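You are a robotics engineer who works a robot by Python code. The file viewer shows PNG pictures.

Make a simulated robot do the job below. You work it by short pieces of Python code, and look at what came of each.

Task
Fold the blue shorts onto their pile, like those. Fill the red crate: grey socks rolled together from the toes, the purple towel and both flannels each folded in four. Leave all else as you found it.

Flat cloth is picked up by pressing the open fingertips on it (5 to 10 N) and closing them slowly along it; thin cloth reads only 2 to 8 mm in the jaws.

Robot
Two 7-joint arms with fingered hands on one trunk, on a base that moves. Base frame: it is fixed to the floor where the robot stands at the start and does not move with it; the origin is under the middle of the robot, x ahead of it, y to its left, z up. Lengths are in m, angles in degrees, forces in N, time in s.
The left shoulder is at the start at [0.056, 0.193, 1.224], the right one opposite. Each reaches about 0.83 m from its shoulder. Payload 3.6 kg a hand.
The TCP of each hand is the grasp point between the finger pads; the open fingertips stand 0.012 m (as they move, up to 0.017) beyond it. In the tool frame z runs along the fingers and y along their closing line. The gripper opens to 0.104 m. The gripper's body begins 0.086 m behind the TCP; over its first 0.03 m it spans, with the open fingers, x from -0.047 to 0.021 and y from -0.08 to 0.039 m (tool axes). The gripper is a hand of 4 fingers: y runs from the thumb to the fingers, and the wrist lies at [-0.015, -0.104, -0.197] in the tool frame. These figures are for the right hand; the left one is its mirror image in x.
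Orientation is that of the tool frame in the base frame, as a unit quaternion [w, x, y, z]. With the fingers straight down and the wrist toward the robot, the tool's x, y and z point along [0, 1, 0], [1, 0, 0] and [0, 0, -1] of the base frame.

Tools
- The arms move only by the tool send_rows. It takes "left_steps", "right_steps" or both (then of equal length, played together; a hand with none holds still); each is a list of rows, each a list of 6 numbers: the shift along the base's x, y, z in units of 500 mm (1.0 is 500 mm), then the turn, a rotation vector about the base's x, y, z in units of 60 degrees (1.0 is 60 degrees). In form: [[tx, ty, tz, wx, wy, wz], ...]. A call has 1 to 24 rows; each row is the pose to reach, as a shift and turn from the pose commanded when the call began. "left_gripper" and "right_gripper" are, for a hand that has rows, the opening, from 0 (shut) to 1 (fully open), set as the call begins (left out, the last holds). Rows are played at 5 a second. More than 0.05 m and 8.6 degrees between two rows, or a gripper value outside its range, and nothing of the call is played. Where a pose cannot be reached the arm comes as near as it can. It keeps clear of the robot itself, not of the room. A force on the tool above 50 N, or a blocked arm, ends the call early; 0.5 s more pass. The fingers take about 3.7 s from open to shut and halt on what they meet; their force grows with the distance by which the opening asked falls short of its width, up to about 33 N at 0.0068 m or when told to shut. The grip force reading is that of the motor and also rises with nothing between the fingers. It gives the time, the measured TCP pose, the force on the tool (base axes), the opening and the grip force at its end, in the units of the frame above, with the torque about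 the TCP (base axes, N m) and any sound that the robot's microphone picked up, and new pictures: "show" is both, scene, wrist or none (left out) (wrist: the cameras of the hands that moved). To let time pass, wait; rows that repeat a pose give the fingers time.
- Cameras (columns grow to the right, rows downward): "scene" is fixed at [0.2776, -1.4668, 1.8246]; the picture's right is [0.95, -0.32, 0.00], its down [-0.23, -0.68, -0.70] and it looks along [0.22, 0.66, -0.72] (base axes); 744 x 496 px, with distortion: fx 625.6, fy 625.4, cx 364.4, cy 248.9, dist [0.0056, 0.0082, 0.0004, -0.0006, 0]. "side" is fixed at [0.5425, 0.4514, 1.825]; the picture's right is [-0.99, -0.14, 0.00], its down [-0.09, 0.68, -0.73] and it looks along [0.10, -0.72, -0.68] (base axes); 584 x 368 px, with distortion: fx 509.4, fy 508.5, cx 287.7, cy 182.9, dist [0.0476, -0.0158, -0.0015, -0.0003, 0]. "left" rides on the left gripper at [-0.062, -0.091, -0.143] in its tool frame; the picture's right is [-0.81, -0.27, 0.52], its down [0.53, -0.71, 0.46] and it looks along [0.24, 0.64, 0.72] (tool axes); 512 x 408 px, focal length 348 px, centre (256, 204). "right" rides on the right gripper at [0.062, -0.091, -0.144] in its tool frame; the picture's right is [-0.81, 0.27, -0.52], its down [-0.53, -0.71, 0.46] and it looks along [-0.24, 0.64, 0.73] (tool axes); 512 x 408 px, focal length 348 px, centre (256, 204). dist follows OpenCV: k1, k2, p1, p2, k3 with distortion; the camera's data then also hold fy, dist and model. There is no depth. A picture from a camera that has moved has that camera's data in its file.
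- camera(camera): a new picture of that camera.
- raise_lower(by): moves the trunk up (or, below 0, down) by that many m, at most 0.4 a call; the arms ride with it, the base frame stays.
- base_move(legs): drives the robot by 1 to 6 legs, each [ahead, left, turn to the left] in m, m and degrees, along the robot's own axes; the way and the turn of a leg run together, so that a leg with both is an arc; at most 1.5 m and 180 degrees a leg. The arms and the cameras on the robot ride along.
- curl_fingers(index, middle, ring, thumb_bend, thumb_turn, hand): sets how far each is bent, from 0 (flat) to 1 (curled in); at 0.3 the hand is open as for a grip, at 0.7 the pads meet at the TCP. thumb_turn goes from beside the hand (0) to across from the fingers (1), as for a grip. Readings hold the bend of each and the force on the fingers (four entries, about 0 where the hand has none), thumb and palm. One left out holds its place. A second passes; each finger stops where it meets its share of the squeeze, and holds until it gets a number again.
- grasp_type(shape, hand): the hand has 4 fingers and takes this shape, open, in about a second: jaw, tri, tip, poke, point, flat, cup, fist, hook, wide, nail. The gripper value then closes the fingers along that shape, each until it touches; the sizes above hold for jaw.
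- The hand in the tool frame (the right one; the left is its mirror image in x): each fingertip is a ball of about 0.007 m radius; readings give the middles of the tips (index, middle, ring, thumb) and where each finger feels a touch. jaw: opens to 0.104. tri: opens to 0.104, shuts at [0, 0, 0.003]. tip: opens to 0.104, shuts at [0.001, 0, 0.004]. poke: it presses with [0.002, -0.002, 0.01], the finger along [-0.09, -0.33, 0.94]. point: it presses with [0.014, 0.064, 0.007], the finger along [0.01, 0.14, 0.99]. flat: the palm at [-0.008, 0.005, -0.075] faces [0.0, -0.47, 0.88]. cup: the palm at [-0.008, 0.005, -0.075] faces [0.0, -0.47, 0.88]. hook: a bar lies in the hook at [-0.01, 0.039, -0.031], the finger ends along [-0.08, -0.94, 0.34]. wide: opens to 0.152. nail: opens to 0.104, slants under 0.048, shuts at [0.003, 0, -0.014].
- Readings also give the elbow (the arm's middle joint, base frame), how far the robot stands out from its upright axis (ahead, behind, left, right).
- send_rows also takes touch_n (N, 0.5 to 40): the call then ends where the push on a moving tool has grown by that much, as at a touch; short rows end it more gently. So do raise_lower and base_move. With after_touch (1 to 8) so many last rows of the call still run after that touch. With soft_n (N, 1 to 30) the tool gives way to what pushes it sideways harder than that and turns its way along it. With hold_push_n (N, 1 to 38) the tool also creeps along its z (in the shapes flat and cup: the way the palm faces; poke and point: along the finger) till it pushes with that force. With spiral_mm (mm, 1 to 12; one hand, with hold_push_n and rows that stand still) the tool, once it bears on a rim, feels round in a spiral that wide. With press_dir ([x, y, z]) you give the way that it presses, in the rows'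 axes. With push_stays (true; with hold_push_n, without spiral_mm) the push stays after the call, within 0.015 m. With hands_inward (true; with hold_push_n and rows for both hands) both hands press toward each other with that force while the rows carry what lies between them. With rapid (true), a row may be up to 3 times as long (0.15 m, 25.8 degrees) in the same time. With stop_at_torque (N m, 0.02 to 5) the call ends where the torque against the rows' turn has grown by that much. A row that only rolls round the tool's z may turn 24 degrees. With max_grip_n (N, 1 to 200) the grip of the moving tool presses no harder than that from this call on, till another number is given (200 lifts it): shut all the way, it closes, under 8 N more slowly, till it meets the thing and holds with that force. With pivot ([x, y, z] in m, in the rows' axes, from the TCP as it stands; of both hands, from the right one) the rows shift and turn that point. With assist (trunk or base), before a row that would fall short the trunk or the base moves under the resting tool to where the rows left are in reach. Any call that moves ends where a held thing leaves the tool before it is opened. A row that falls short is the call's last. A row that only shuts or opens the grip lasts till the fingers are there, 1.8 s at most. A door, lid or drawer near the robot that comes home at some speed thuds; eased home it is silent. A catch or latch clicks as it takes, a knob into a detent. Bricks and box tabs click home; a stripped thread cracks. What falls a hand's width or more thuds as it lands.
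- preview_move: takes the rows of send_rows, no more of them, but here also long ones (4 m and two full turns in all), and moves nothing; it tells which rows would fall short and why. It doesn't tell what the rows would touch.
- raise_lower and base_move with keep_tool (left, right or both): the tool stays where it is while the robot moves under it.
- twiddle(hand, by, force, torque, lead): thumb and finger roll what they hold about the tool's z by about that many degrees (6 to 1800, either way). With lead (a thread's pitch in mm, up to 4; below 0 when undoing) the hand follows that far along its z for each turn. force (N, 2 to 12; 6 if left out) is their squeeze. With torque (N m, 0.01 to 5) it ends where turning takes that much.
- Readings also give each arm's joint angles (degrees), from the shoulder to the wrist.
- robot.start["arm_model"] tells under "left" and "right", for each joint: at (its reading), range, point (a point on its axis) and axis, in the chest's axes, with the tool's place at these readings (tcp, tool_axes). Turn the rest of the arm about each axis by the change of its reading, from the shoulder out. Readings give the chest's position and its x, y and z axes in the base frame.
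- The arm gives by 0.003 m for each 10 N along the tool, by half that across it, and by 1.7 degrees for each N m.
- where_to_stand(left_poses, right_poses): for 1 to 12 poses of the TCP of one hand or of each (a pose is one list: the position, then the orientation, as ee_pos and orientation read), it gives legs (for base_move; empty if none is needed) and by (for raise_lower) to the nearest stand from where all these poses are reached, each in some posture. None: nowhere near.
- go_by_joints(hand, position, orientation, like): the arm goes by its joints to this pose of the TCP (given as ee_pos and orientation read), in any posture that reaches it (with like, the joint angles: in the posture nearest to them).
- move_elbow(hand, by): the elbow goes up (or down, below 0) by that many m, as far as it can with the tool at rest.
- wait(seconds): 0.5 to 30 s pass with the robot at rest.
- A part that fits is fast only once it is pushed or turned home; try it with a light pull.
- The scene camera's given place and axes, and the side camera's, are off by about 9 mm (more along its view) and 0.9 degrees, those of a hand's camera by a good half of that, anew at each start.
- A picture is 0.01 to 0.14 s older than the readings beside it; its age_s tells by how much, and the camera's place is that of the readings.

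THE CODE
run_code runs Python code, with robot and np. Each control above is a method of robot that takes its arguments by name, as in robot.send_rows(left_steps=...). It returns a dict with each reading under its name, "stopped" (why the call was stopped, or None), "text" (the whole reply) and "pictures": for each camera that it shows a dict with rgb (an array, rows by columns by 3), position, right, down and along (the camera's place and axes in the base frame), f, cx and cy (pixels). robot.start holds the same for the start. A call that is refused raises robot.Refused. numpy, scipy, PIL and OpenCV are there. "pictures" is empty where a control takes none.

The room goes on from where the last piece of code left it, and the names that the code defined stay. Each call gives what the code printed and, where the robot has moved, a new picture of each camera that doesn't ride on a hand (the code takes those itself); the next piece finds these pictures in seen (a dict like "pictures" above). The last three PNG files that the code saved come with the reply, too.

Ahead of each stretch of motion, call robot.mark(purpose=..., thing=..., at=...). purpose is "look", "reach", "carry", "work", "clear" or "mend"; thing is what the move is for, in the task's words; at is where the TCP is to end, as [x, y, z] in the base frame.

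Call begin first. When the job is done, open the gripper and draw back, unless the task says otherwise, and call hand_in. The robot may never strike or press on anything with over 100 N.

Request:
begin()

```text
The code runs in /workdir/runs/start0.
time: 0.0
left_ee_pos: [0.5912, -0.0204, 1.0104]
left_orientation: [0.001, 0.707, 0.707, -0.001]
left_wrist_force: [0.0, 0.0, 0.0]
left_torque: [0.0, 0.0, 0.0]
left_grip_width: 0.1037
left_gripper_force: 0.1
left_shape: jaw
left_bend: [0.3, 0.3, 0.3, 0.3, 0.97]
left_finger forces: [0.0, 0.1, 0.0, 0.0, 0.1, 0.0]
left_fingertips: [[-0.0072, 0.0579, 0.003], [0.0117, 0.0591, 0.0042], [0.0277, 0.0597, -0.0002], [-0.0002, -0.0597, 0.0016]]
left_joint angles: [98.8, 15.5, -73.8, 87.4, 41.6, -86.7, 66.2]
left_elbow: [0.357, 0.249, 1.158]
right_ee_pos: [0.3031, -0.3514, 0.9188]
right_orientation: [0.001, 0.706, 0.708, 0.0]
right_wrist_force: [0.0, 0.0, 0.0]
right_torque: [0.0, 0.0, 0.0]
right_grip_width: 0.1037
right_gripper_force: 0.1
right_shape: jaw
right_bend: [0.3, 0.3, 0.3, 0.3, 0.97]
right_finger forces: [0.0, 0.1, 0.1, 0.0, 0.0, 0.1]
right_fingertips: [[0.0056, 0.058, 0.0023], [-0.0113, 0.0589, 0.0043], [-0.0274, 0.0599, 0.0001], [0.0003, -0.0586, 0.0022]]
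right_joint angles: [-23.4, 44.3, 39.1, 142.5, 48.0, -68.2, 17.4]
right_elbow: [-0.08, -0.424, 1.062]
trunk travel left (down, up): [-0.453, 0.083]
robot x, y, heading: [0.0003, 0.0037, 0.0]
stands out: [0.67, 0.26, 0.32, 0.5]
chest position: [0.0376, -0.0, 1.232]
chest axes: [[0.9218, 0.0, -0.3876], [0.0, 1.0, 0.0], [0.3876, 0.0, 0.9218]]
at 0 s; pictures: scene, side
```

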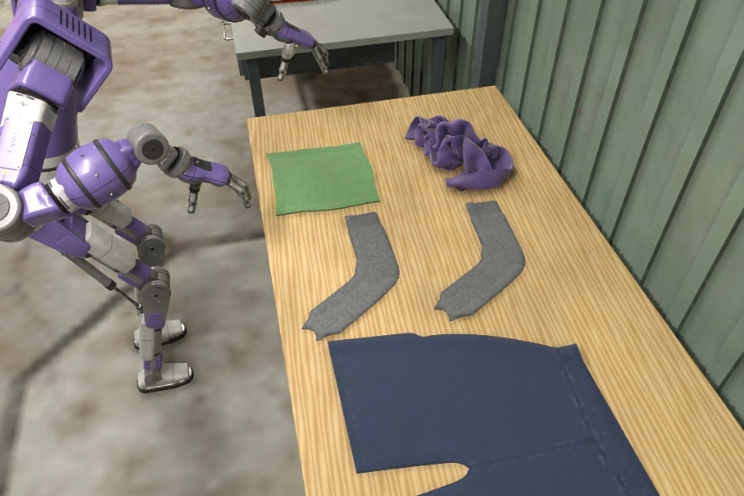

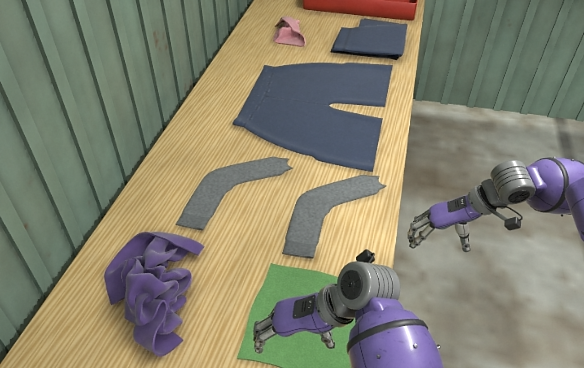

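```python
import numpy as np, cv2
from PIL import Image
print(robot.start.keys())
for k,v in robot.start.items():
    if k not in('pictures','text'): print(k, v)
for c in ['scene','side','left','right']:
    r=robot.camera(camera=c)
    p=r['pictures'][c]
    print(c,{k:(v if k!='rgb' else v.shape) for k,v in p.items()})
    globals()['P0_'+c]=p
def save(p,name,s=2,box=None):
    im=Image.fromarray(p['rgb'] if isinstance(p,dict) else p)
    if box: im=im.crop(box)
    im=im.resize((int(im.width*s),int(im.height*s)),Image.LANCZOS); im.save(name)
save(P0_side,'side.png',3)
save(P0_left,'left.png',2)
save(P0_right,'right.png',2)
```

```text
dict_keys(['stopped', 'text', 'time', 'left_ee_pos', 'left_orientation', 'left_wrist_force', 'left_torque', 'left_grip_width', 'left_gripper_force', 'left_shape', 'left_bend', 'left_finger forces', 'left_fingertips', 'left_joint angles', 'left_elbow', 'right_ee_pos', 'right_orientation', 'right_wrist_force', 'right_torque', 'right_grip_width', 'right_gripper_force', 'right_shape', 'right_bend', 'right_finger forces', 'right_fingertips', 'right_joint angles', 'right_elbow', 'trunk travel left (down, up)', 'robot x, y, heading', 'stands out', 'chest position', 'chest axes', 'pictures', 'arm_model'])
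stopped None
time 0.0
left_ee_pos [0.5912, -0.0204, 1.0104]
left_orientation [0.001, 0.707, 0.707, -0.001]
left_wrist_force [0.0, 0.0, 0.0]
left_torque [0.0, 0.0, 0.0]
left_grip_width 0.1037
left_gripper_force 0.1
left_shape jaw
left_bend [0.3, 0.3, 0.3, 0.3, 0.97]
left_finger forces [0.0, 0.1, 0.0, 0.0, 0.1, 0.0]
left_fingertips [[-0.0072, 0.0579, 0.003], [0.0117, 0.0591, 0.0042], [0.0277, 0.0597, -0.0002], [-0.0002, -0.0597, 0.0016]]
left_joint angles [98.8, 15.5, -73.8, 87.4, 41.6, -86.7, 66.2]
left_elbow [0.357, 0.249, 1.158]
right_ee_pos [0.3031, -0.3514, 0.9188]
right_orientation [0.001, 0.706, 0.708, 0.0]
right_wrist_force [0.0, 0.0, 0.0]
right_torque [0.0, 0.0, 0.0]
right_grip_width 0.1037
right_gripper_force 0.1
right_shape jaw
right_bend [0.3, 0.3, 0.3, 0.3, 0.97]
right_finger forces [0.0, 0.1, 0.1, 0.0, 0.0, 0.1]
right_fingertips [[0.0056, 0.058, 0.0023], [-0.0113, 0.0589, 0.0043], [-0.0274, 0.0599, 0.0001], [0.0003, -0.0586, 0.0022]]
right_joint angles [-23.4, 44.3, 39.1, 142.5, 48.0, -68.2, 17.4]
right_elbow [-0.08, -0.424, 1.062]
trunk travel left (down, up) [-0.453, 0.083]
robot x, y, heading [0.0003, 0.0037, 0.0]
stands out [0.67, 0.26, 0.32, 0.5]
chest position [0.0376, -0.0, 1.232]
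chest axes [[0.9218, 0.0, -0.3876], [0.0, 1.0, 0.0], [0.3876, 0.0, 0.9218]]
arm_model {'left': {'at': [98.81, 15.46, -73.82, 87.44, 41.57, -86.67, 66.17], 'range': [[-66.0, 170.0], [-23.0, 147.0], [-147.0, 147.0], [2.0, 144.0], [-164.0, 164.0], [-115.0, 115.0], [-172.0, 172.0]], 'point': [[0.02, 0.1246, 0.0], [0.02, 0.1926, 0.0], [0.1091, 0.2176, 0.0138], [0.3233, 0.2488, 0.0552], [0.374, 0.1736, 0.0887], [0.4235, -0.0051, 0.1515], [0.4711, -0.0052, 0.1239]], 'axis': [[0.0, -1.0, 0.0], [-0.1532, 0.0, 0.9882], [-0.9524, -0.2666, -0.1477], [0.2205, -0.2685, -0.9377], [-0.2526, 0.9128, -0.3208], [-0.4601, -0.405, -0.7901], [-0.8644, 0.0011, 0.5028]], 'slides': [False, False, False, False, False, False, False], 'tcp': [0.5963, -0.0204, 0.0102], 'tool_axes': [[0.0004, 1.0, -0.0015], [0.9218, 0.0003, 0.3878], [0.3878, -0.0015, -0.9218]]}, 'right': {'at': [-23.4, 44.33, 39.09, 142.46, 47.96, -68.2, 17.43], 'range': [[-66.0, 170.0], [-23.0, 147.0], [-147.0, 147.0], [2.0, 144.0], [-164.0, 164.0], [-115.0, 115.0], [-172.0, 172.0]], 'point': [[0.02, -0.1246, 0.0], [0.02, -0.1926, 0.0], [-0.0066, -0.258, -0.0615], [-0.0428, -0.4238, -0.202], [0.0433, -0.4209, -0.1581], [0.1933, -0.3662, -0.0447], [0.2408, -0.3662, -0.0723]], 'axis': [[0.0, -1.0, 0.0], [-0.9178, 0.0, 0.3971], [-0.284, -0.6988, -0.6565], [-0.3633, -0.5552, 0.7482], [0.7658, 0.2793, 0.5792], [0.1507, -0.9536, 0.2605], [0.8648, -0.0005, -0.5021]], 'slides': [False, False, False, False, False, False, False], 'tcp': [0.3661, -0.3514, -0.1859], 'tool_axes': [[-0.0003, 1.0, -0.0015], [0.9215, 0.0009, 0.3885], [0.3885, -0.0013, -0.9215]]}}
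scene {'position': array([ 0.2776, -1.4668,  1.8246]), 'right': array([ 0.9474, -0.32  ,  0.    ]), 'down': array([-0.2292, -0.6786, -0.6978]), 'along': array([ 0.2233,  0.6611, -0.7163]), 'f': 625.6, 'cx': 364.4, 'cy': 248.9, 'fy': 625.4, 'dist': array([ 0.0056,  0.0082,  0.0004, -0.0006,  0.    ]), 'model': 'radial', 'age_s': 0.137, 'rgb': (496, 744, 3)}
side {'position': array([0.5425, 0.4514, 1.825 ]), 'right': array([-0.9906, -0.137 ,  0.    ]), 'down': array([-0.0938,  0.6777, -0.7293]), 'along': array([ 0.0999, -0.7224, -0.6842]), 'f': 509.4, 'cx': 287.7, 'cy': 182.9, 'fy': 508.5, 'dist': array([ 0.0476, -0.0158, -0.0015, -0.0003,  0.    ]), 'model': 'radial', 'age_s': 0.114, 'rgb': (368, 584, 3)}
left {'position': array([ 0.4999, -0.0827,  1.1541]), 'right': array([-0.2742, -0.8113, -0.5164]), 'down': array([-0.713 ,  0.5318, -0.4568]), 'along': array([ 0.6452,  0.243 , -0.7243]), 'f': 348.4, 'cx': 256.0, 'cy': 204.0, 'age_s': 0.123, 'rgb': (408, 512, 3)}
right {'position': array([ 0.2116, -0.2889,  1.0622]), 'right': array([ 0.2749, -0.8096,  0.5186]), 'down': array([-0.712 , -0.5339, -0.4562]), 'along': array([ 0.6462, -0.2438, -0.7231]), 'f': 348.4, 'cx': 256.0, 'cy': 204.0, 'age_s': 0.119, 'rgb': (408, 512, 3)}
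at 0 s; pictures: side.png, left.png, right.png
```

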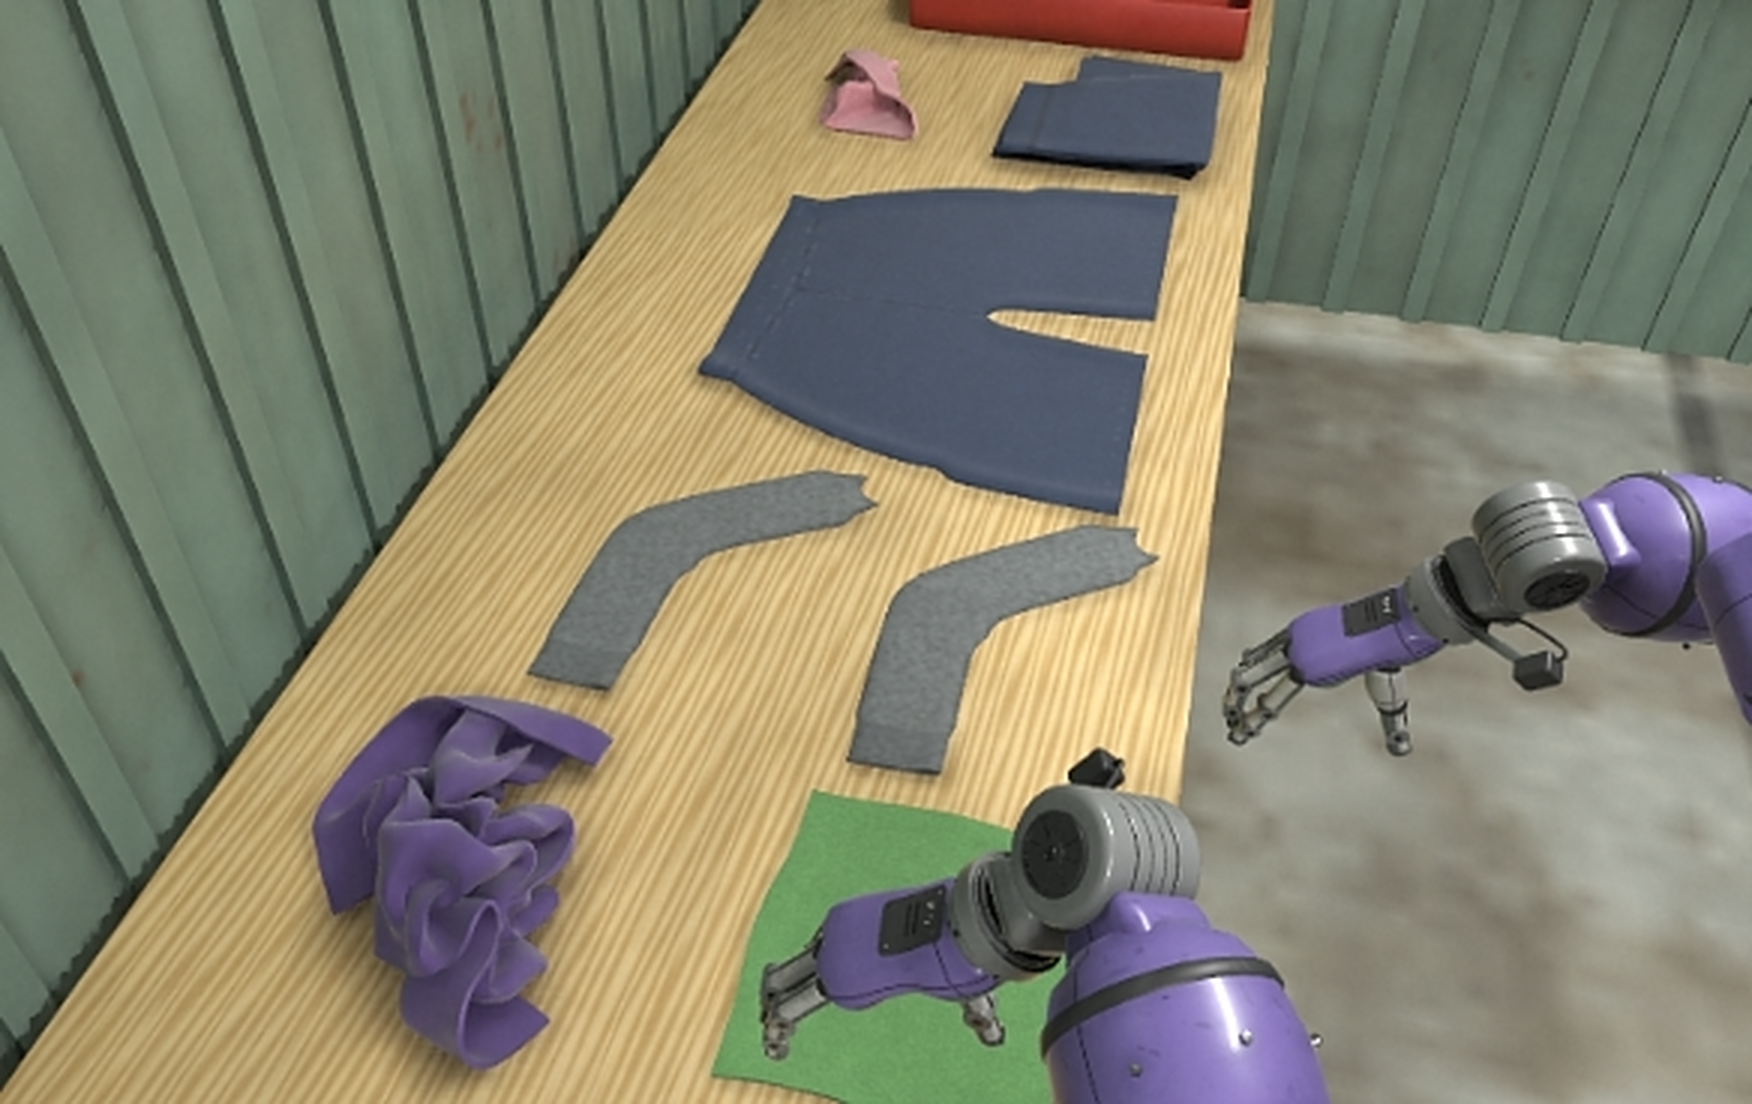

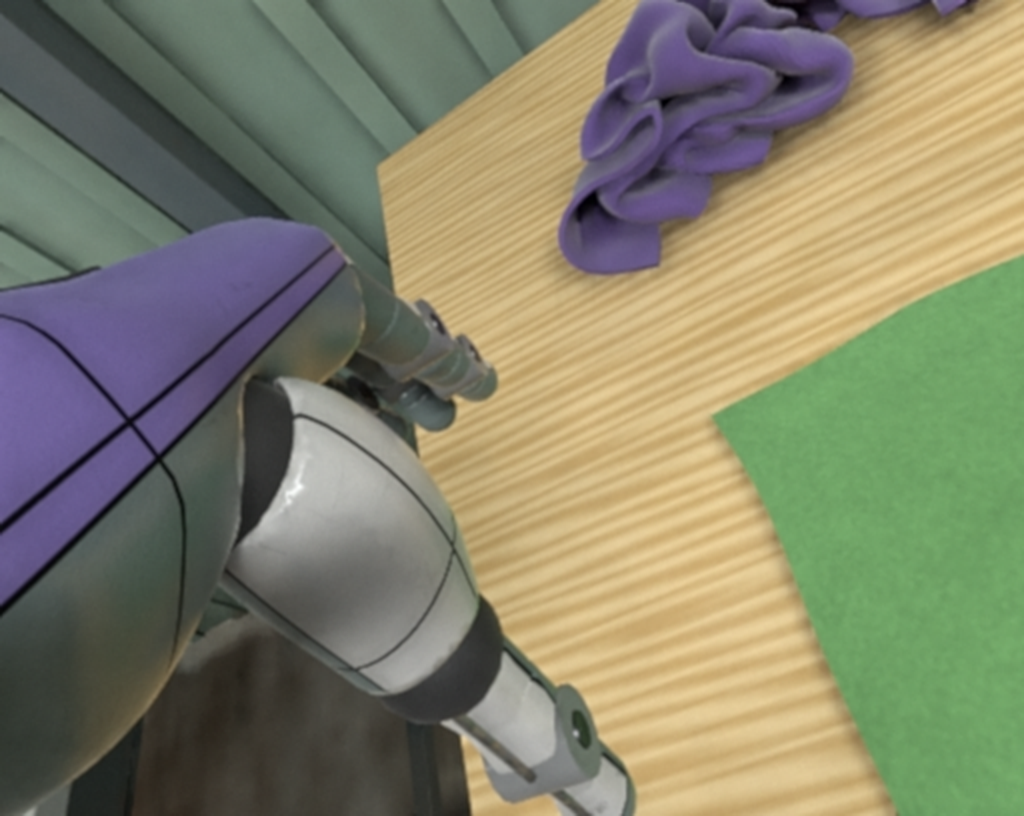

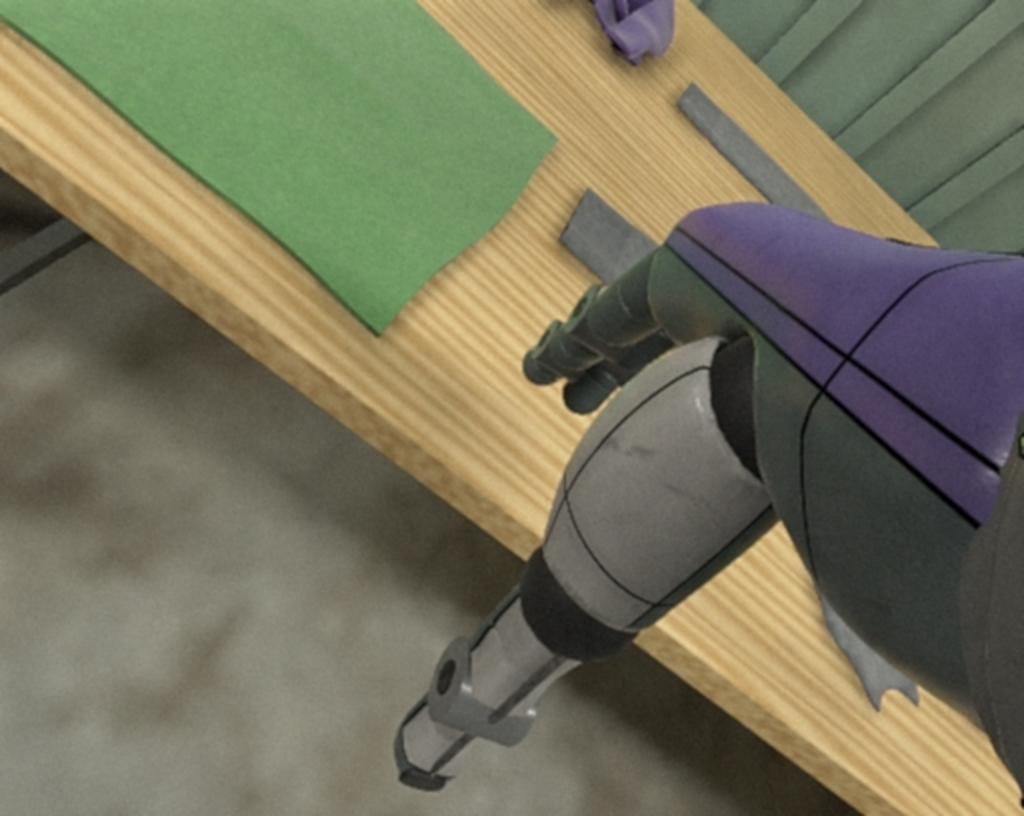

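```python
def Kd(p):
    K=np.array([[p['f'],0,p['cx']],[0,p.get('fy',p['f']),p['cy']],[0,0,1.]])
    return K,np.array(p.get('dist',np.zeros(5)),float)
def Rm(p): return np.array([p['right'],p['down'],p['along']],float)
def ray(p,uv):
    K,d=Kd(p)
    n=cv2.undistortPoints(np.array(uv,float).reshape(-1,1,2),K,d).reshape(-1,2)
    v=np.c_[n,np.ones(len(n))]@Rm(p)
    return v/np.linalg.norm(v,axis=1,keepdims=True)
def onz(p,uv,z):
    v=ray(p,uv); o=np.array(p['position'])
    t=(z-o[2])/v[:,2]
    r=o+v*t[:,None]
    return r[0] if np.ndim(uv)==1 else r
def proj(p,X):
    K,d=Kd(p); X=np.array(X,float); s=X.ndim==1
    c=(X.reshape(-1,3)-p['position'])@Rm(p).T
    x=c[:,0]/c[:,2]; y=c[:,1]/c[:,2]; r2=x*x+y*y
    f=1+d[0]*r2+d[1]*r2**2+d[4]*r2**3
    xd=x*f+2*d[2]*x*y+d[3]*(r2+2*x*x); yd=y*f+d[2]*(r2+2*y*y)+2*d[3]*x*y
    u=np.c_[K[0,0]*xd+K[0,2],K[1,1]*yd+K[1,2]]
    u[(c[:,2]<0.01)|(r2>2.0)]=-1e4
    return u[0] if s else u
def tri(*obs):
    A=np.zeros((3,3));b=np.zeros(3)
    for p,uv in obs:
        v=ray(p,uv)[0]; M=np.eye(3)-np.outer(v,v); A+=M;b+=M@np.array(p['position'])
    X=np.linalg.solve(A,b)
    return X,[np.round(proj(p,X)-uv,1) for p,uv in obs]
S,D,L,R=P0_scene,P0_side,P0_left,P0_right
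np.set_printoptions(precision=4,suppress=True,linewidth=150)
print('green far right',tri((S,(380,201.5)),(D,(271.3,263.3)),(R,(278.5,70))))
print('green far left',tri((S,(359.5,142)),(D,(237.3,358)),(L,(356.5,207))))
print('green near right',tri((S,(276,215)),(R,(189.5,168))))
print('sock1 cuff',tri((S,(345,216)),(D,(313,257.3)),(R,(280,119))))
print('sock1 cuff2',tri((S,(376,212)),(D,(283,254)),(R,(294.5,94))))
print('sock2 cuff',tri((S,(467,203)),(D,(202.5,229.5)),(R,(339,52))))
print('shorts hem',tri((S,(328.5,341)),(D,(373,171))))
print('shorts waist',tri((S,(577,344)),(D,(233,124))))
print('crotch',tri((S,(469,468)),(D,(329,105.5))))
print('table corner',tri((S,(496,86)),(L,(189,83))))
save(S,'scene.png',2)
```

```text
green far right (array([ 0.6982, -0.3443,  0.7834]), [array([-0.1, -4.6]), array([-1.3, -0. ]), array([-0.1,  9.2])])
green far left (array([ 0.7328, -0.0826,  0.7725]), [array([ 0.8, -2.4]), array([-2.1,  1. ]), array([8.2, 3.8])])
green near right (array([ 0.4441, -0.3062,  0.7762]), [array([ 2.4, -4. ]), array([-1.4, 11.1])])
sock1 cuff (array([ 0.5956, -0.3745,  0.7874]), [array([-0.2, -3.9]), array([-1.8,  0. ]), array([0.1, 8.8])])
sock1 cuff2 (array([ 0.6742, -0.3803,  0.7829]), [array([-0.3, -3.9]), array([-1.6, -0.6]), array([-1.,  8.])])
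sock2 cuff (array([ 0.8991, -0.4305,  0.7865]), [array([ 0. , -2.5]), array([-0.5, -0.1]), array([-0.5,  3.9])])
shorts hem (array([ 0.4462, -0.7327,  0.7875]), [array([-1.3,  0.3]), array([-0.8, -0.2])])
shorts waist (array([ 0.9171, -0.9028,  0.7921]), [array([-0.5,  0.2]), array([-0.3, -0.1])])
crotch (array([ 0.604 , -1.066 ,  0.7847]), [array([ 0., -0.]), array([0., 0.])])
table corner (array([1.2486, 0.082 , 0.7683]), [array([ 1.3, -5.1]), array([6.4, 3.8])])
at 0 s; pictures: scene.png
```

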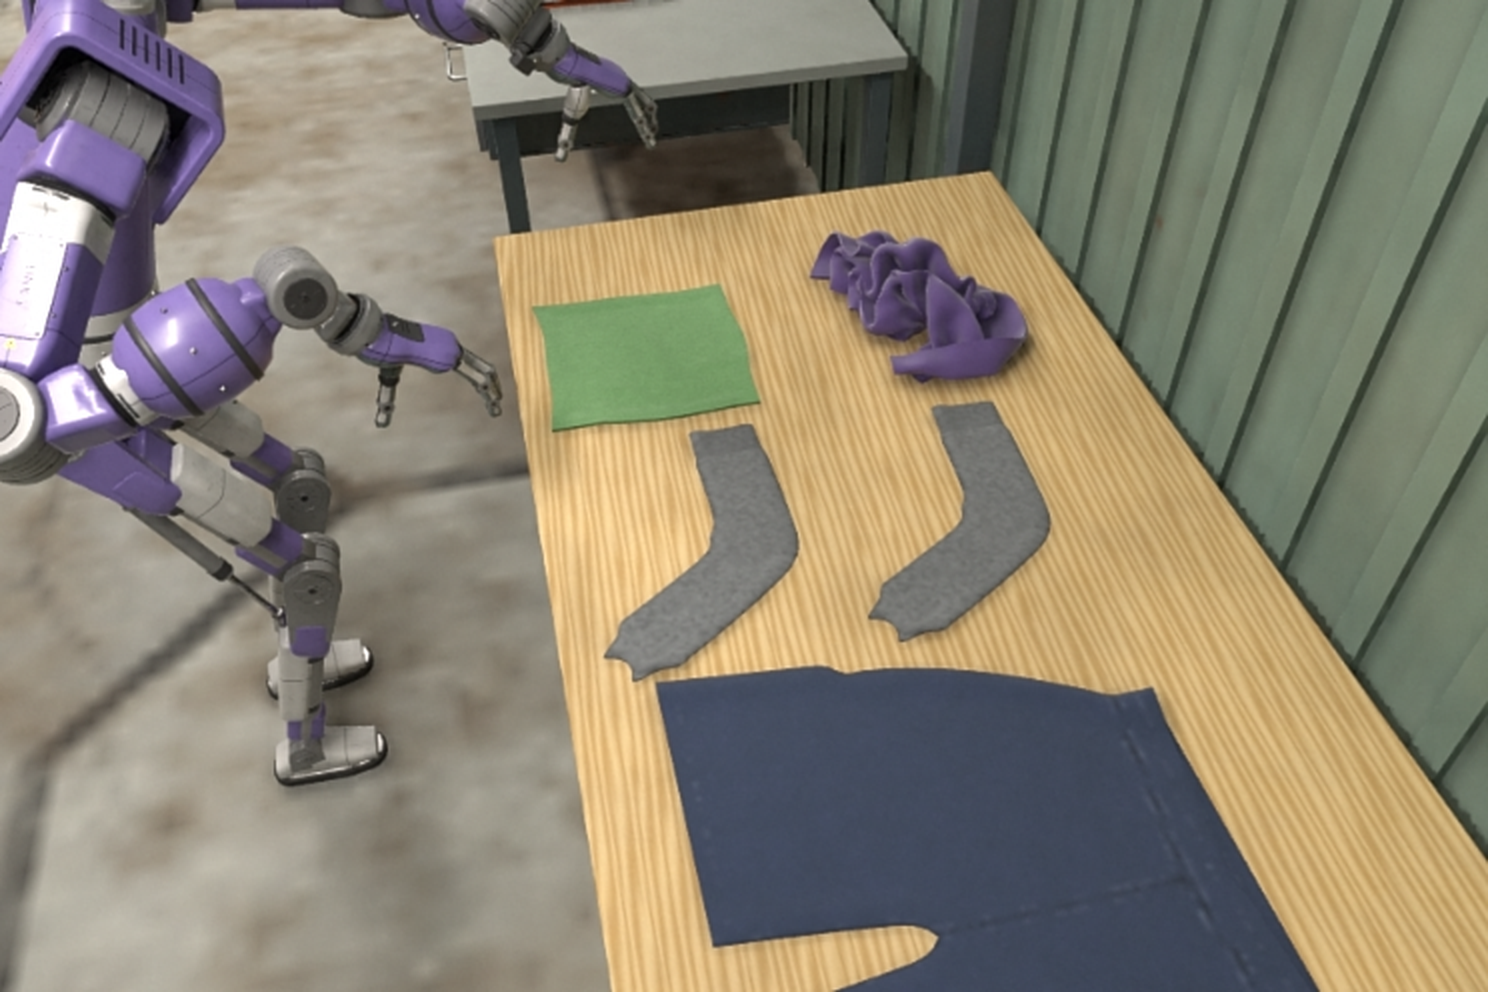

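```python
from PIL import ImageDraw
def ortho(p,z,xr=(0.3,1.3),yr=(-2.6,0.2),s=600,name=None,grid=0.1,marks=None):
    # image: up = +x, left = +y
    W=int((yr[1]-yr[0])*s);H=int((xr[1]-xr[0])*s)
    yy=yr[1]-(np.arange(W)+.5)/s; xx=xr[1]-(np.arange(H)+.5)/s
    Y,X=np.meshgrid(yy,xx)
    u=proj(p,np.c_[X.ravel(),Y.ravel(),np.full(X.size,z)]).astype(np.float32)
    im=cv2.remap(p['rgb'],u[:,0].reshape(H,W),u[:,1].reshape(H,W),cv2.INTER_CUBIC)
    raw=im.copy()
    if name:
        I=Image.fromarray(im);d=ImageDraw.Draw(I,'RGBA')
        for x in np.arange(np.ceil(xr[0]/grid-1e-6)*grid,xr[1],grid):
            v=(xr[1]-x)*s; d.line([(0,v),(W,v)],fill=(255,255,255,70)); d.text((2,v-11),'%.2f'%x,fill=(255,0,0,255))
        for y in np.arange(np.ceil(yr[0]/grid-1e-6)*grid,yr[1],grid):
            v=(yr[1]-y)*s; d.line([(v,0),(v,H)],fill=(255,255,255,70)); d.text((v+2,2),'%.2f'%y,fill=(255,0,0,255))
        for m in (marks or []):
            a,b=(yr[1]-m[1])*s,(xr[1]-m[0])*s; d.ellipse([a-3,b-3,a+3,b+3],outline=(255,0,0,255))
        I.save(name)
    return raw
ortho(D,0.775,name='o1.png');ortho(S,0.775,name='o2.png',yr=(-1.4,0.2),s=900)
save(D,'pile.png',7,(255,0,435,70))
```

```text
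at 0 s; pictures: o1.png, o2.png, pile.png
```

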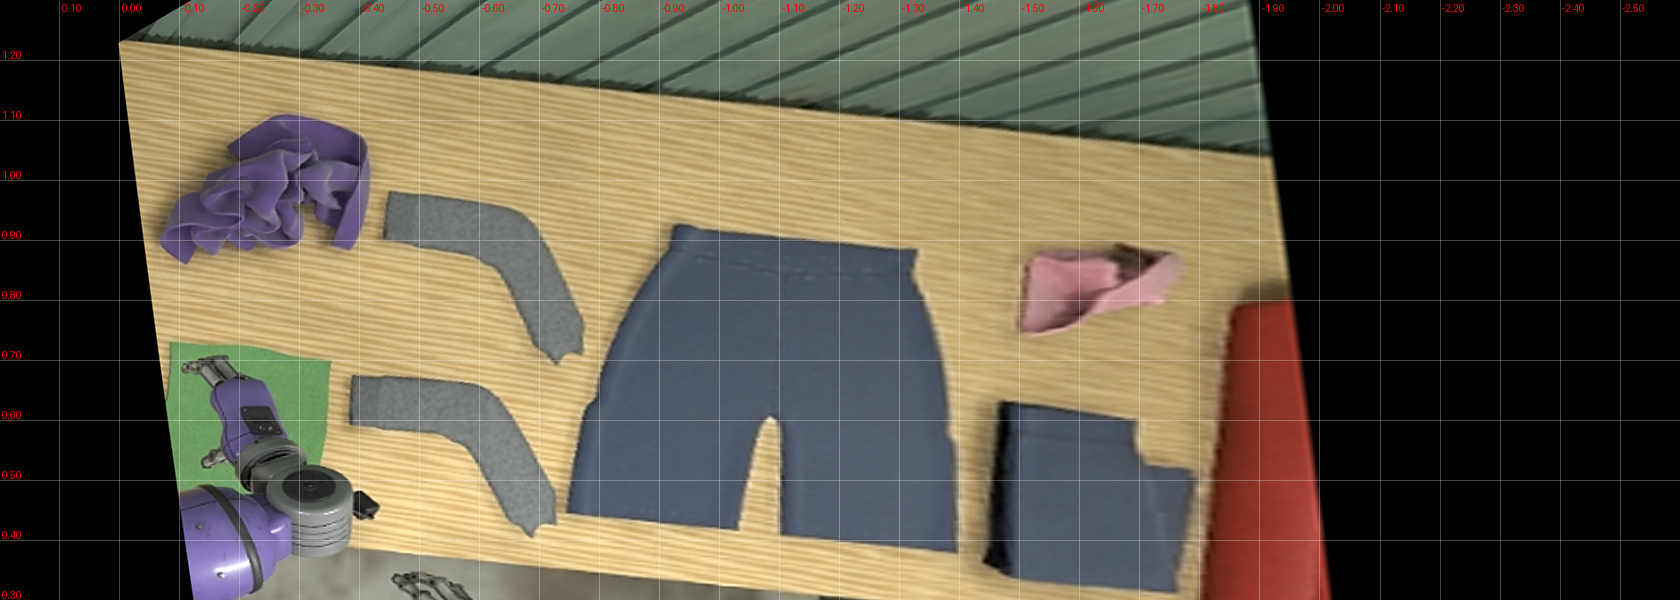

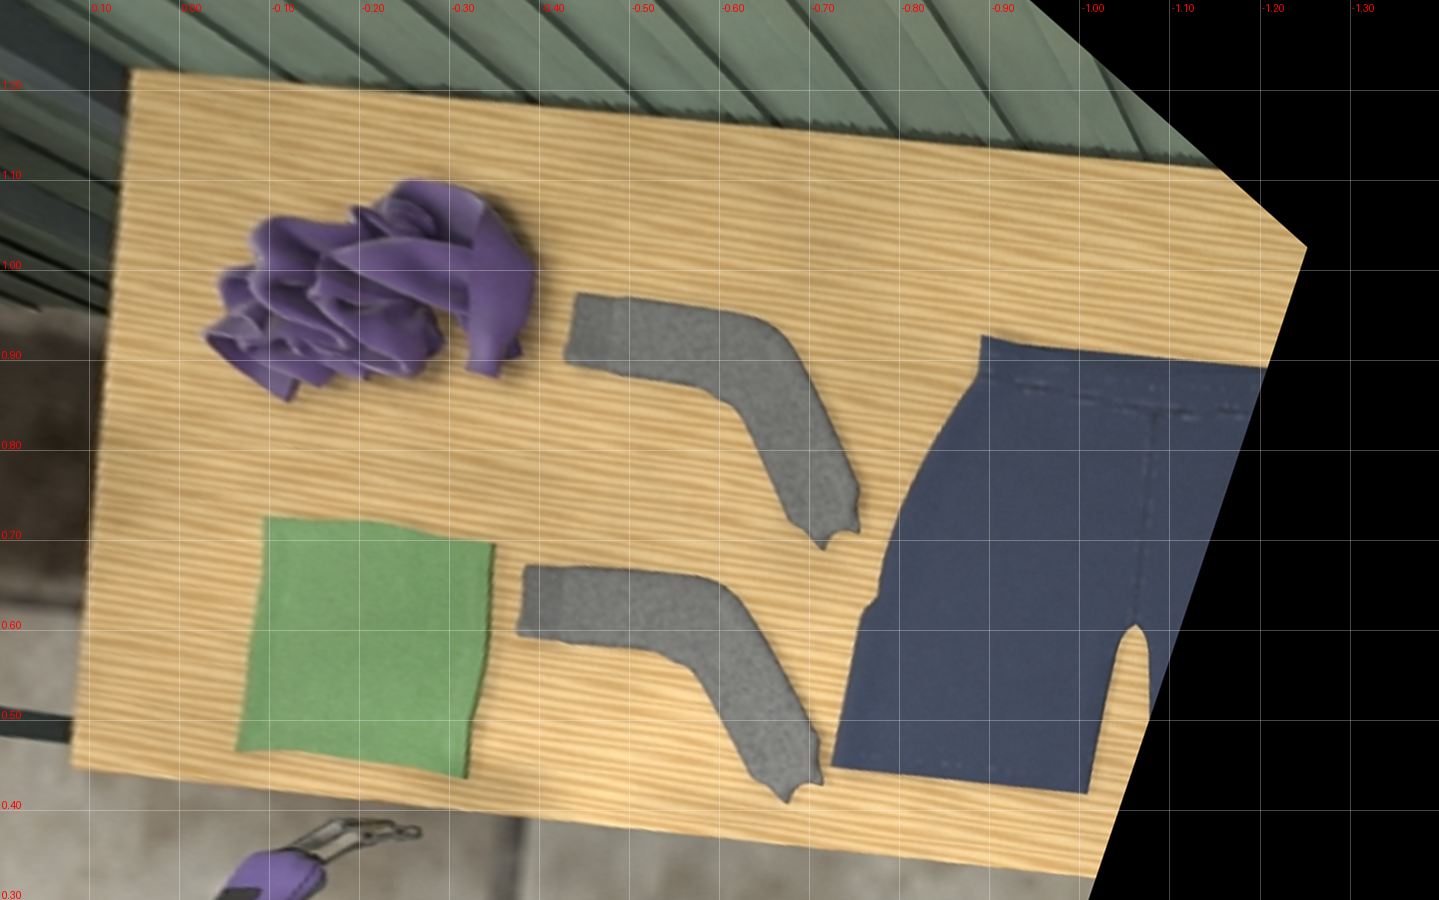

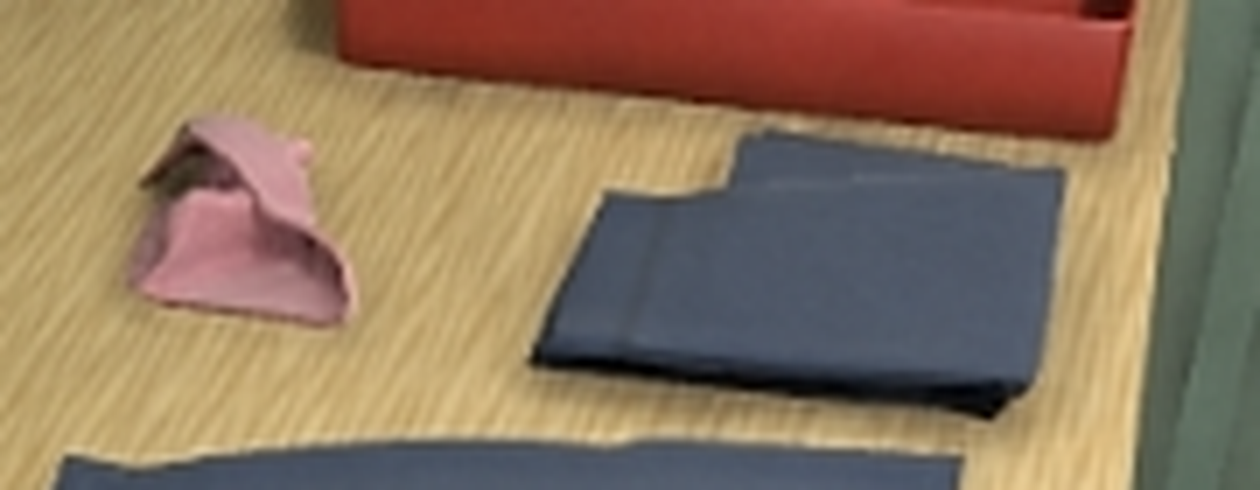

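```python
from scipy.spatial.transform import Rotation as Rot
def q2R(q): return Rot.from_quat([q[1],q[2],q[3],q[0]]).as_matrix()
def R2q(Rm_):
    q=Rot.from_matrix(Rm_).as_quat(); return [float(q[3]),float(q[0]),float(q[1]),float(q[2])]
def tips(r,h): return np.array(r[h+'_ee_pos'])+np.array(r[h+'_fingertips'])@q2R(r[h+'_orientation']).T
def crop(p,c,hw=30,s=8,pts=None):
    x0,y0=int(c[0]-hw),int(c[1]-hw)
    im=Image.fromarray(p['rgb']).crop((x0,y0,x0+2*hw,y0+2*hw)).resize((2*hw*s,2*hw*s),Image.BICUBIC)
    d=ImageDraw.Draw(im,'RGBA')
    for k in range(0,2*hw):
        if (x0+k)%10==0: d.line([((k+.5)*s,0),((k+.5)*s,2*hw*s)],fill=(255,255,255,60)); d.text(((k+.5)*s+2,0),str(x0+k),fill=(255,255,0))
        if (y0+k)%10==0: d.line([(0,(k+.5)*s),(2*hw*s,(k+.5)*s)],fill=(255,255,255,60)); d.text((0,(k+.5)*s+1),str(y0+k),fill=(255,255,0))
    for q in (pts if pts is not None else []):
        a,b=(q[0]-x0+.5)*s,(q[1]-y0+.5)*s; d.ellipse([a-4,b-4,a+4,b+4],outline=(255,0,0))
    return im
def sheet(ims,name,cols=4):
    w=max(i.width for i in ims);h=max(i.height for i in ims);rows=(len(ims)+cols-1)//cols
    S_=Image.new('RGB',(w*min(cols,len(ims)),h*rows))
    for k,i in enumerate(ims): S_.paste(i,((k%cols)*w,(k//cols)*h))
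    S_.save(name)
ims=[]
for p in (S,D):
    for h in ('left','right'):
        t=proj(p,tips(robot.start,h)); print(h,t.round(1).tolist())
        ims.append(crop(p,t.mean(0)*0+(t[0]+t[3])/2,hw=45,s=7,pts=t))
sheet(ims,'tips.png',2)
ims=[]
for p,h in ((L,'left'),(R,'right')):
    t=proj(p,tips(robot.start,h)); print(h,t.round(1).tolist())
    ims.append(crop(p,t[0],hw=40,s=6,pts=t));ims.append(crop(p,t[3],hw=40,s=6,pts=t))
sheet(ims,'tips2.png',4)
```

```text
left [[322.4, 59.0], [320.9, 55.9], [319.3, 51.5], [277.3, 64.6]]
right [[240.3, 184.0], [242.2, 189.2], [243.8, 192.1], [188.3, 196.4]]
left [[265.4, 328.5], [262.9, 338.3], [260.9, 345.3], [330.7, 339.9]]
right [[412.9, 243.1], [412.0, 238.1], [411.6, 231.7], [464.8, 246.7]]
left [[240.1, 187.7], [217.0, 203.5], [193.2, 213.0], [295.6, 394.3]]
right [[274.6, 188.3], [294.4, 203.3], [318.3, 212.5], [216.7, 391.5]]
at 0 s; pictures: tips.png, tips2.png
```

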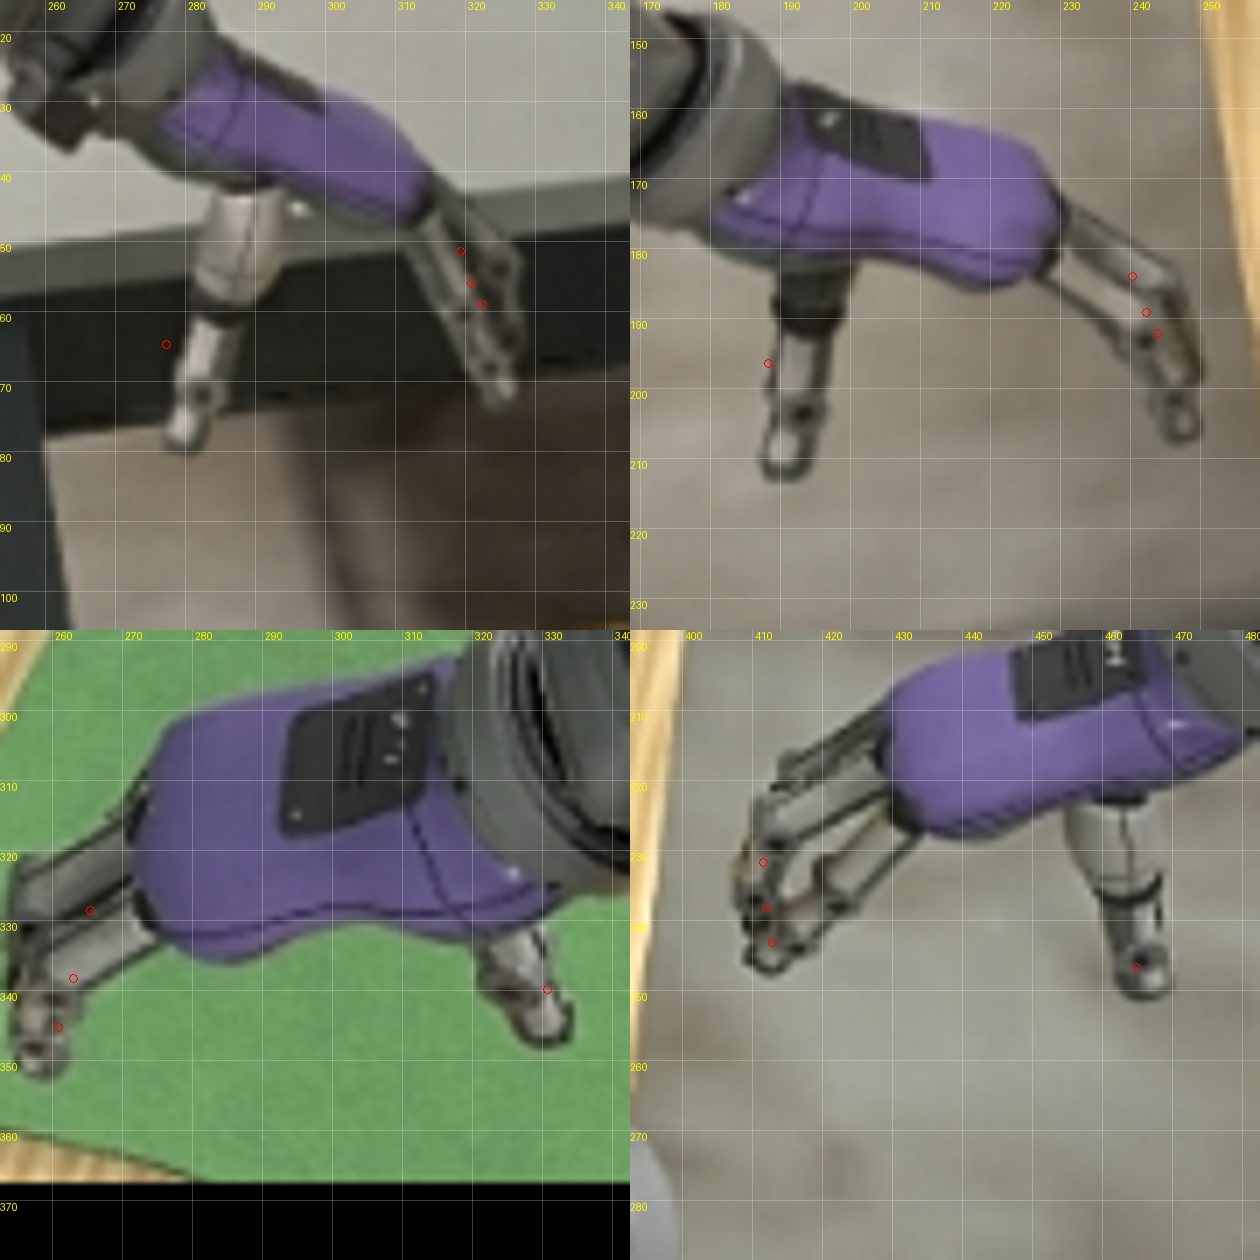

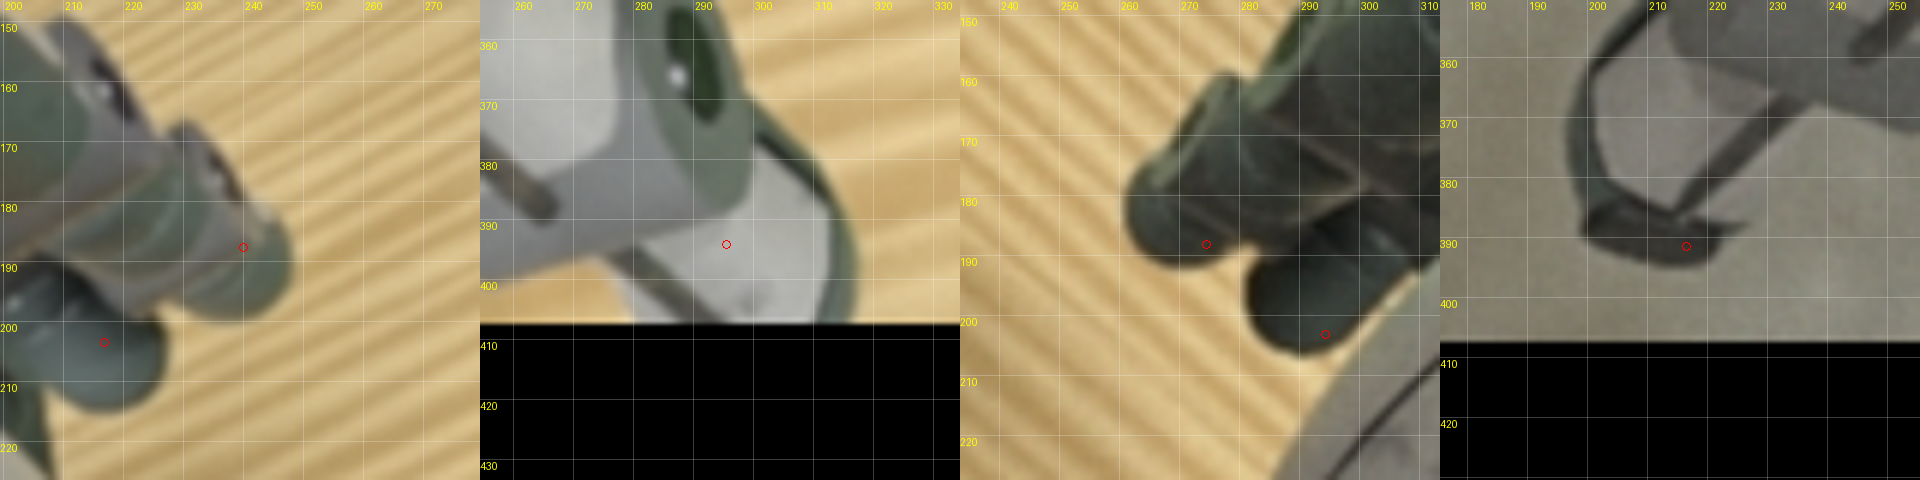

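```python
from scipy.optimize import least_squares
CAL={k:np.zeros(6) for k in ('scene','side','left','right')}
def corr(p,name,c=None):
    c=CAL[name] if c is None else c
    M=Rm(p); U,_,Vt=np.linalg.svd(M); M=U@Vt
    q=dict(p); q['position']=np.array(p['position'])+c[:3]@M
    M2=Rot.from_rotvec(c[3:]).as_matrix().T@M
    q['right'],q['down'],q['along']=M2
    return q
tl,tr=tips(robot.start,'left'),tips(robot.start,'right')
KNOWN=[('scene',S,tl[3],(280,77),1),('scene',S,tl[0],(324.7,71.3),1),('scene',S,tr[3],(191,209.8),1),('scene',S,tr[2],(247,204.8),1),
('side',D,tl[3],(330.3,344),1),('side',D,tl[2],(258.7,349),1),('side',D,tr[3],(465.5,247.7),1),('side',D,tr[0],(412.5,244.2),1),
('left',L,tl[0],(238,190),2),('left',L,tl[1],(217,204.5),2),('left',L,tl[3],(296,400),4),
('right',R,tr[0],(271,182),2),('right',R,tr[1],(291,197),2),('right',R,tr[3],(214,379),4)]
# (height over table or None, observations)
FEAT=[(0.002,[('scene',S,(380,201.5)),('side',D,(271,263)),('right',R,(278.5,69.5))]),
(0.002,[('scene',S,(359.7,142.3)),('side',D,(237,358.3)),('left',L,(356,206.5))]),
(0.002,[('scene',S,(276,215)),('right',R,(189.3,167.5))]),
(0.003,[('scene',S,(345,216)),('side',D,(313,257.3)),('right',R,(279.5,118.5))]),
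(0.003,[('scene',S,(375.7,211.7)),('side',D,(282.7,253.7)),('right',R,(294,93.7))]),
(0.003,[('scene',S,(466,203)),('side',D,(202.3,229.3)),('right',R,(338.5,51.5))]),
(0.003,[('scene',S,(496,200.7)),('side',D,(175.7,224.3)),('right',R,(346,41))]),
(0.003,[('scene',S,(302,328)),('side',D,(386,185.5)),('right',R,(439,355))]),
(0.004,[('scene',S,(328,341)),('side',D,(372.7,171))]),
(0.004,[('scene',S,(356.5,473)),('side',D,(382,118))]),
(None,[('scene',S,(576.5,343.5)),('side',D,(232.7,124))]),
(0.004,[('scene',S,(469,468)),('side',D,(329,105.3))]),
(0.0,[('scene',S,(495,85.5)),('left',L,(188.5,82.5))])]
ZT=0.77
ZPRI=(0.77,0.05)
def bundle():
    global ZT
    names=list(CAL)
    X0=[tri(*[(corr(p,n),uv) for n,p,uv in ob])[0] for _,ob in FEAT]
    x0=np.r_[np.concatenate([CAL[n] for n in names]),ZT,np.ravel(X0)]
    def res(x):
        C={n:x[6*i:6*i+6] for i,n in enumerate(names)}; z=x[24]; X=x[25:].reshape(-1,3); r=[]
        for n in names:
            k=1 if n in('scene','side') else 0.55
            r+=list(C[n][:3]/(k*np.array([.006,.006,.01])))+list(C[n][3:]/(k*np.radians(.7)))
        r.append((z-ZPRI[0])/ZPRI[1])
        for n,p,Xk,uv,sg in KNOWN: r+=list((proj(corr(p,n,C[n]),Xk)-uv)/sg)
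        for (h,ob),Xk in zip(FEAT,X):
            if h is not None: r.append((Xk[2]-z-h)/0.002)
            for n,p,uv in ob: r+=list((proj(corr(p,n,C[n]),Xk)-uv)/0.7)
        return np.array(r)
    s=least_squares(res,x0,loss='soft_l1',f_scale=2)
    for i,n in enumerate(names): CAL[n]=s.x[6*i:6*i+6]; print(n,(CAL[n][:3]*1000).round(1),np.degrees(CAL[n][3:]).round(2))
    ZT=s.x[24]; cov=np.linalg.inv(s.jac.T@s.jac); print('ZT',ZT,np.sqrt(cov[24,24]),'rms',np.sqrt(np.mean(s.fun**2)),np.abs(s.fun).max())
    return s.x[25:].reshape(-1,3)
print(bundle())
Sc,Dc=corr(S,'scene'),corr(D,'side')
ortho(Dc,ZT,name='o1.png',xr=(0.2,1.3),yr=(-2.1,0.2),s=750);ortho(Sc,ZT,name='o2.png',xr=(0.2,1.3),yr=(-2.1,0.2),s=750)
```

```text
scene [ 2.  -0.3  8.4] [ 1.06 -0.44  0.51]
side [ 2.4  0.4 11.5] [0.19 0.06 0.38]
left [-0.1 -0.5  0.5] [0.13 0.25 0.34]
right [ 0.1  5.6 -6.1] [ 0.55  0.44 -0.26]
ZT 0.8011210280254639 0.0016340540789953639 rms 0.5419731139084303 1.6854705720092156
[[ 0.6915 -0.3367  0.8039]
 [ 0.7242 -0.0788  0.803 ]
 [ 0.4337 -0.3021  0.8034]
 [ 0.5897 -0.3664  0.806 ]
 [ 0.6667 -0.3726  0.8034]
 [ 0.8876 -0.4223  0.8062]
 [ 0.9638 -0.4341  0.8034]
 [ 0.4056 -0.6601  0.8028]
 [ 0.4451 -0.7135  0.8065]
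 [ 0.4143 -0.9927  0.8044]
 [ 0.9059 -0.8851  0.8128]
 [ 0.5975 -1.0465  0.8042]
 [ 1.2211  0.0746  0.7996]]
at 0 s; pictures: o1.png, o2.png
```

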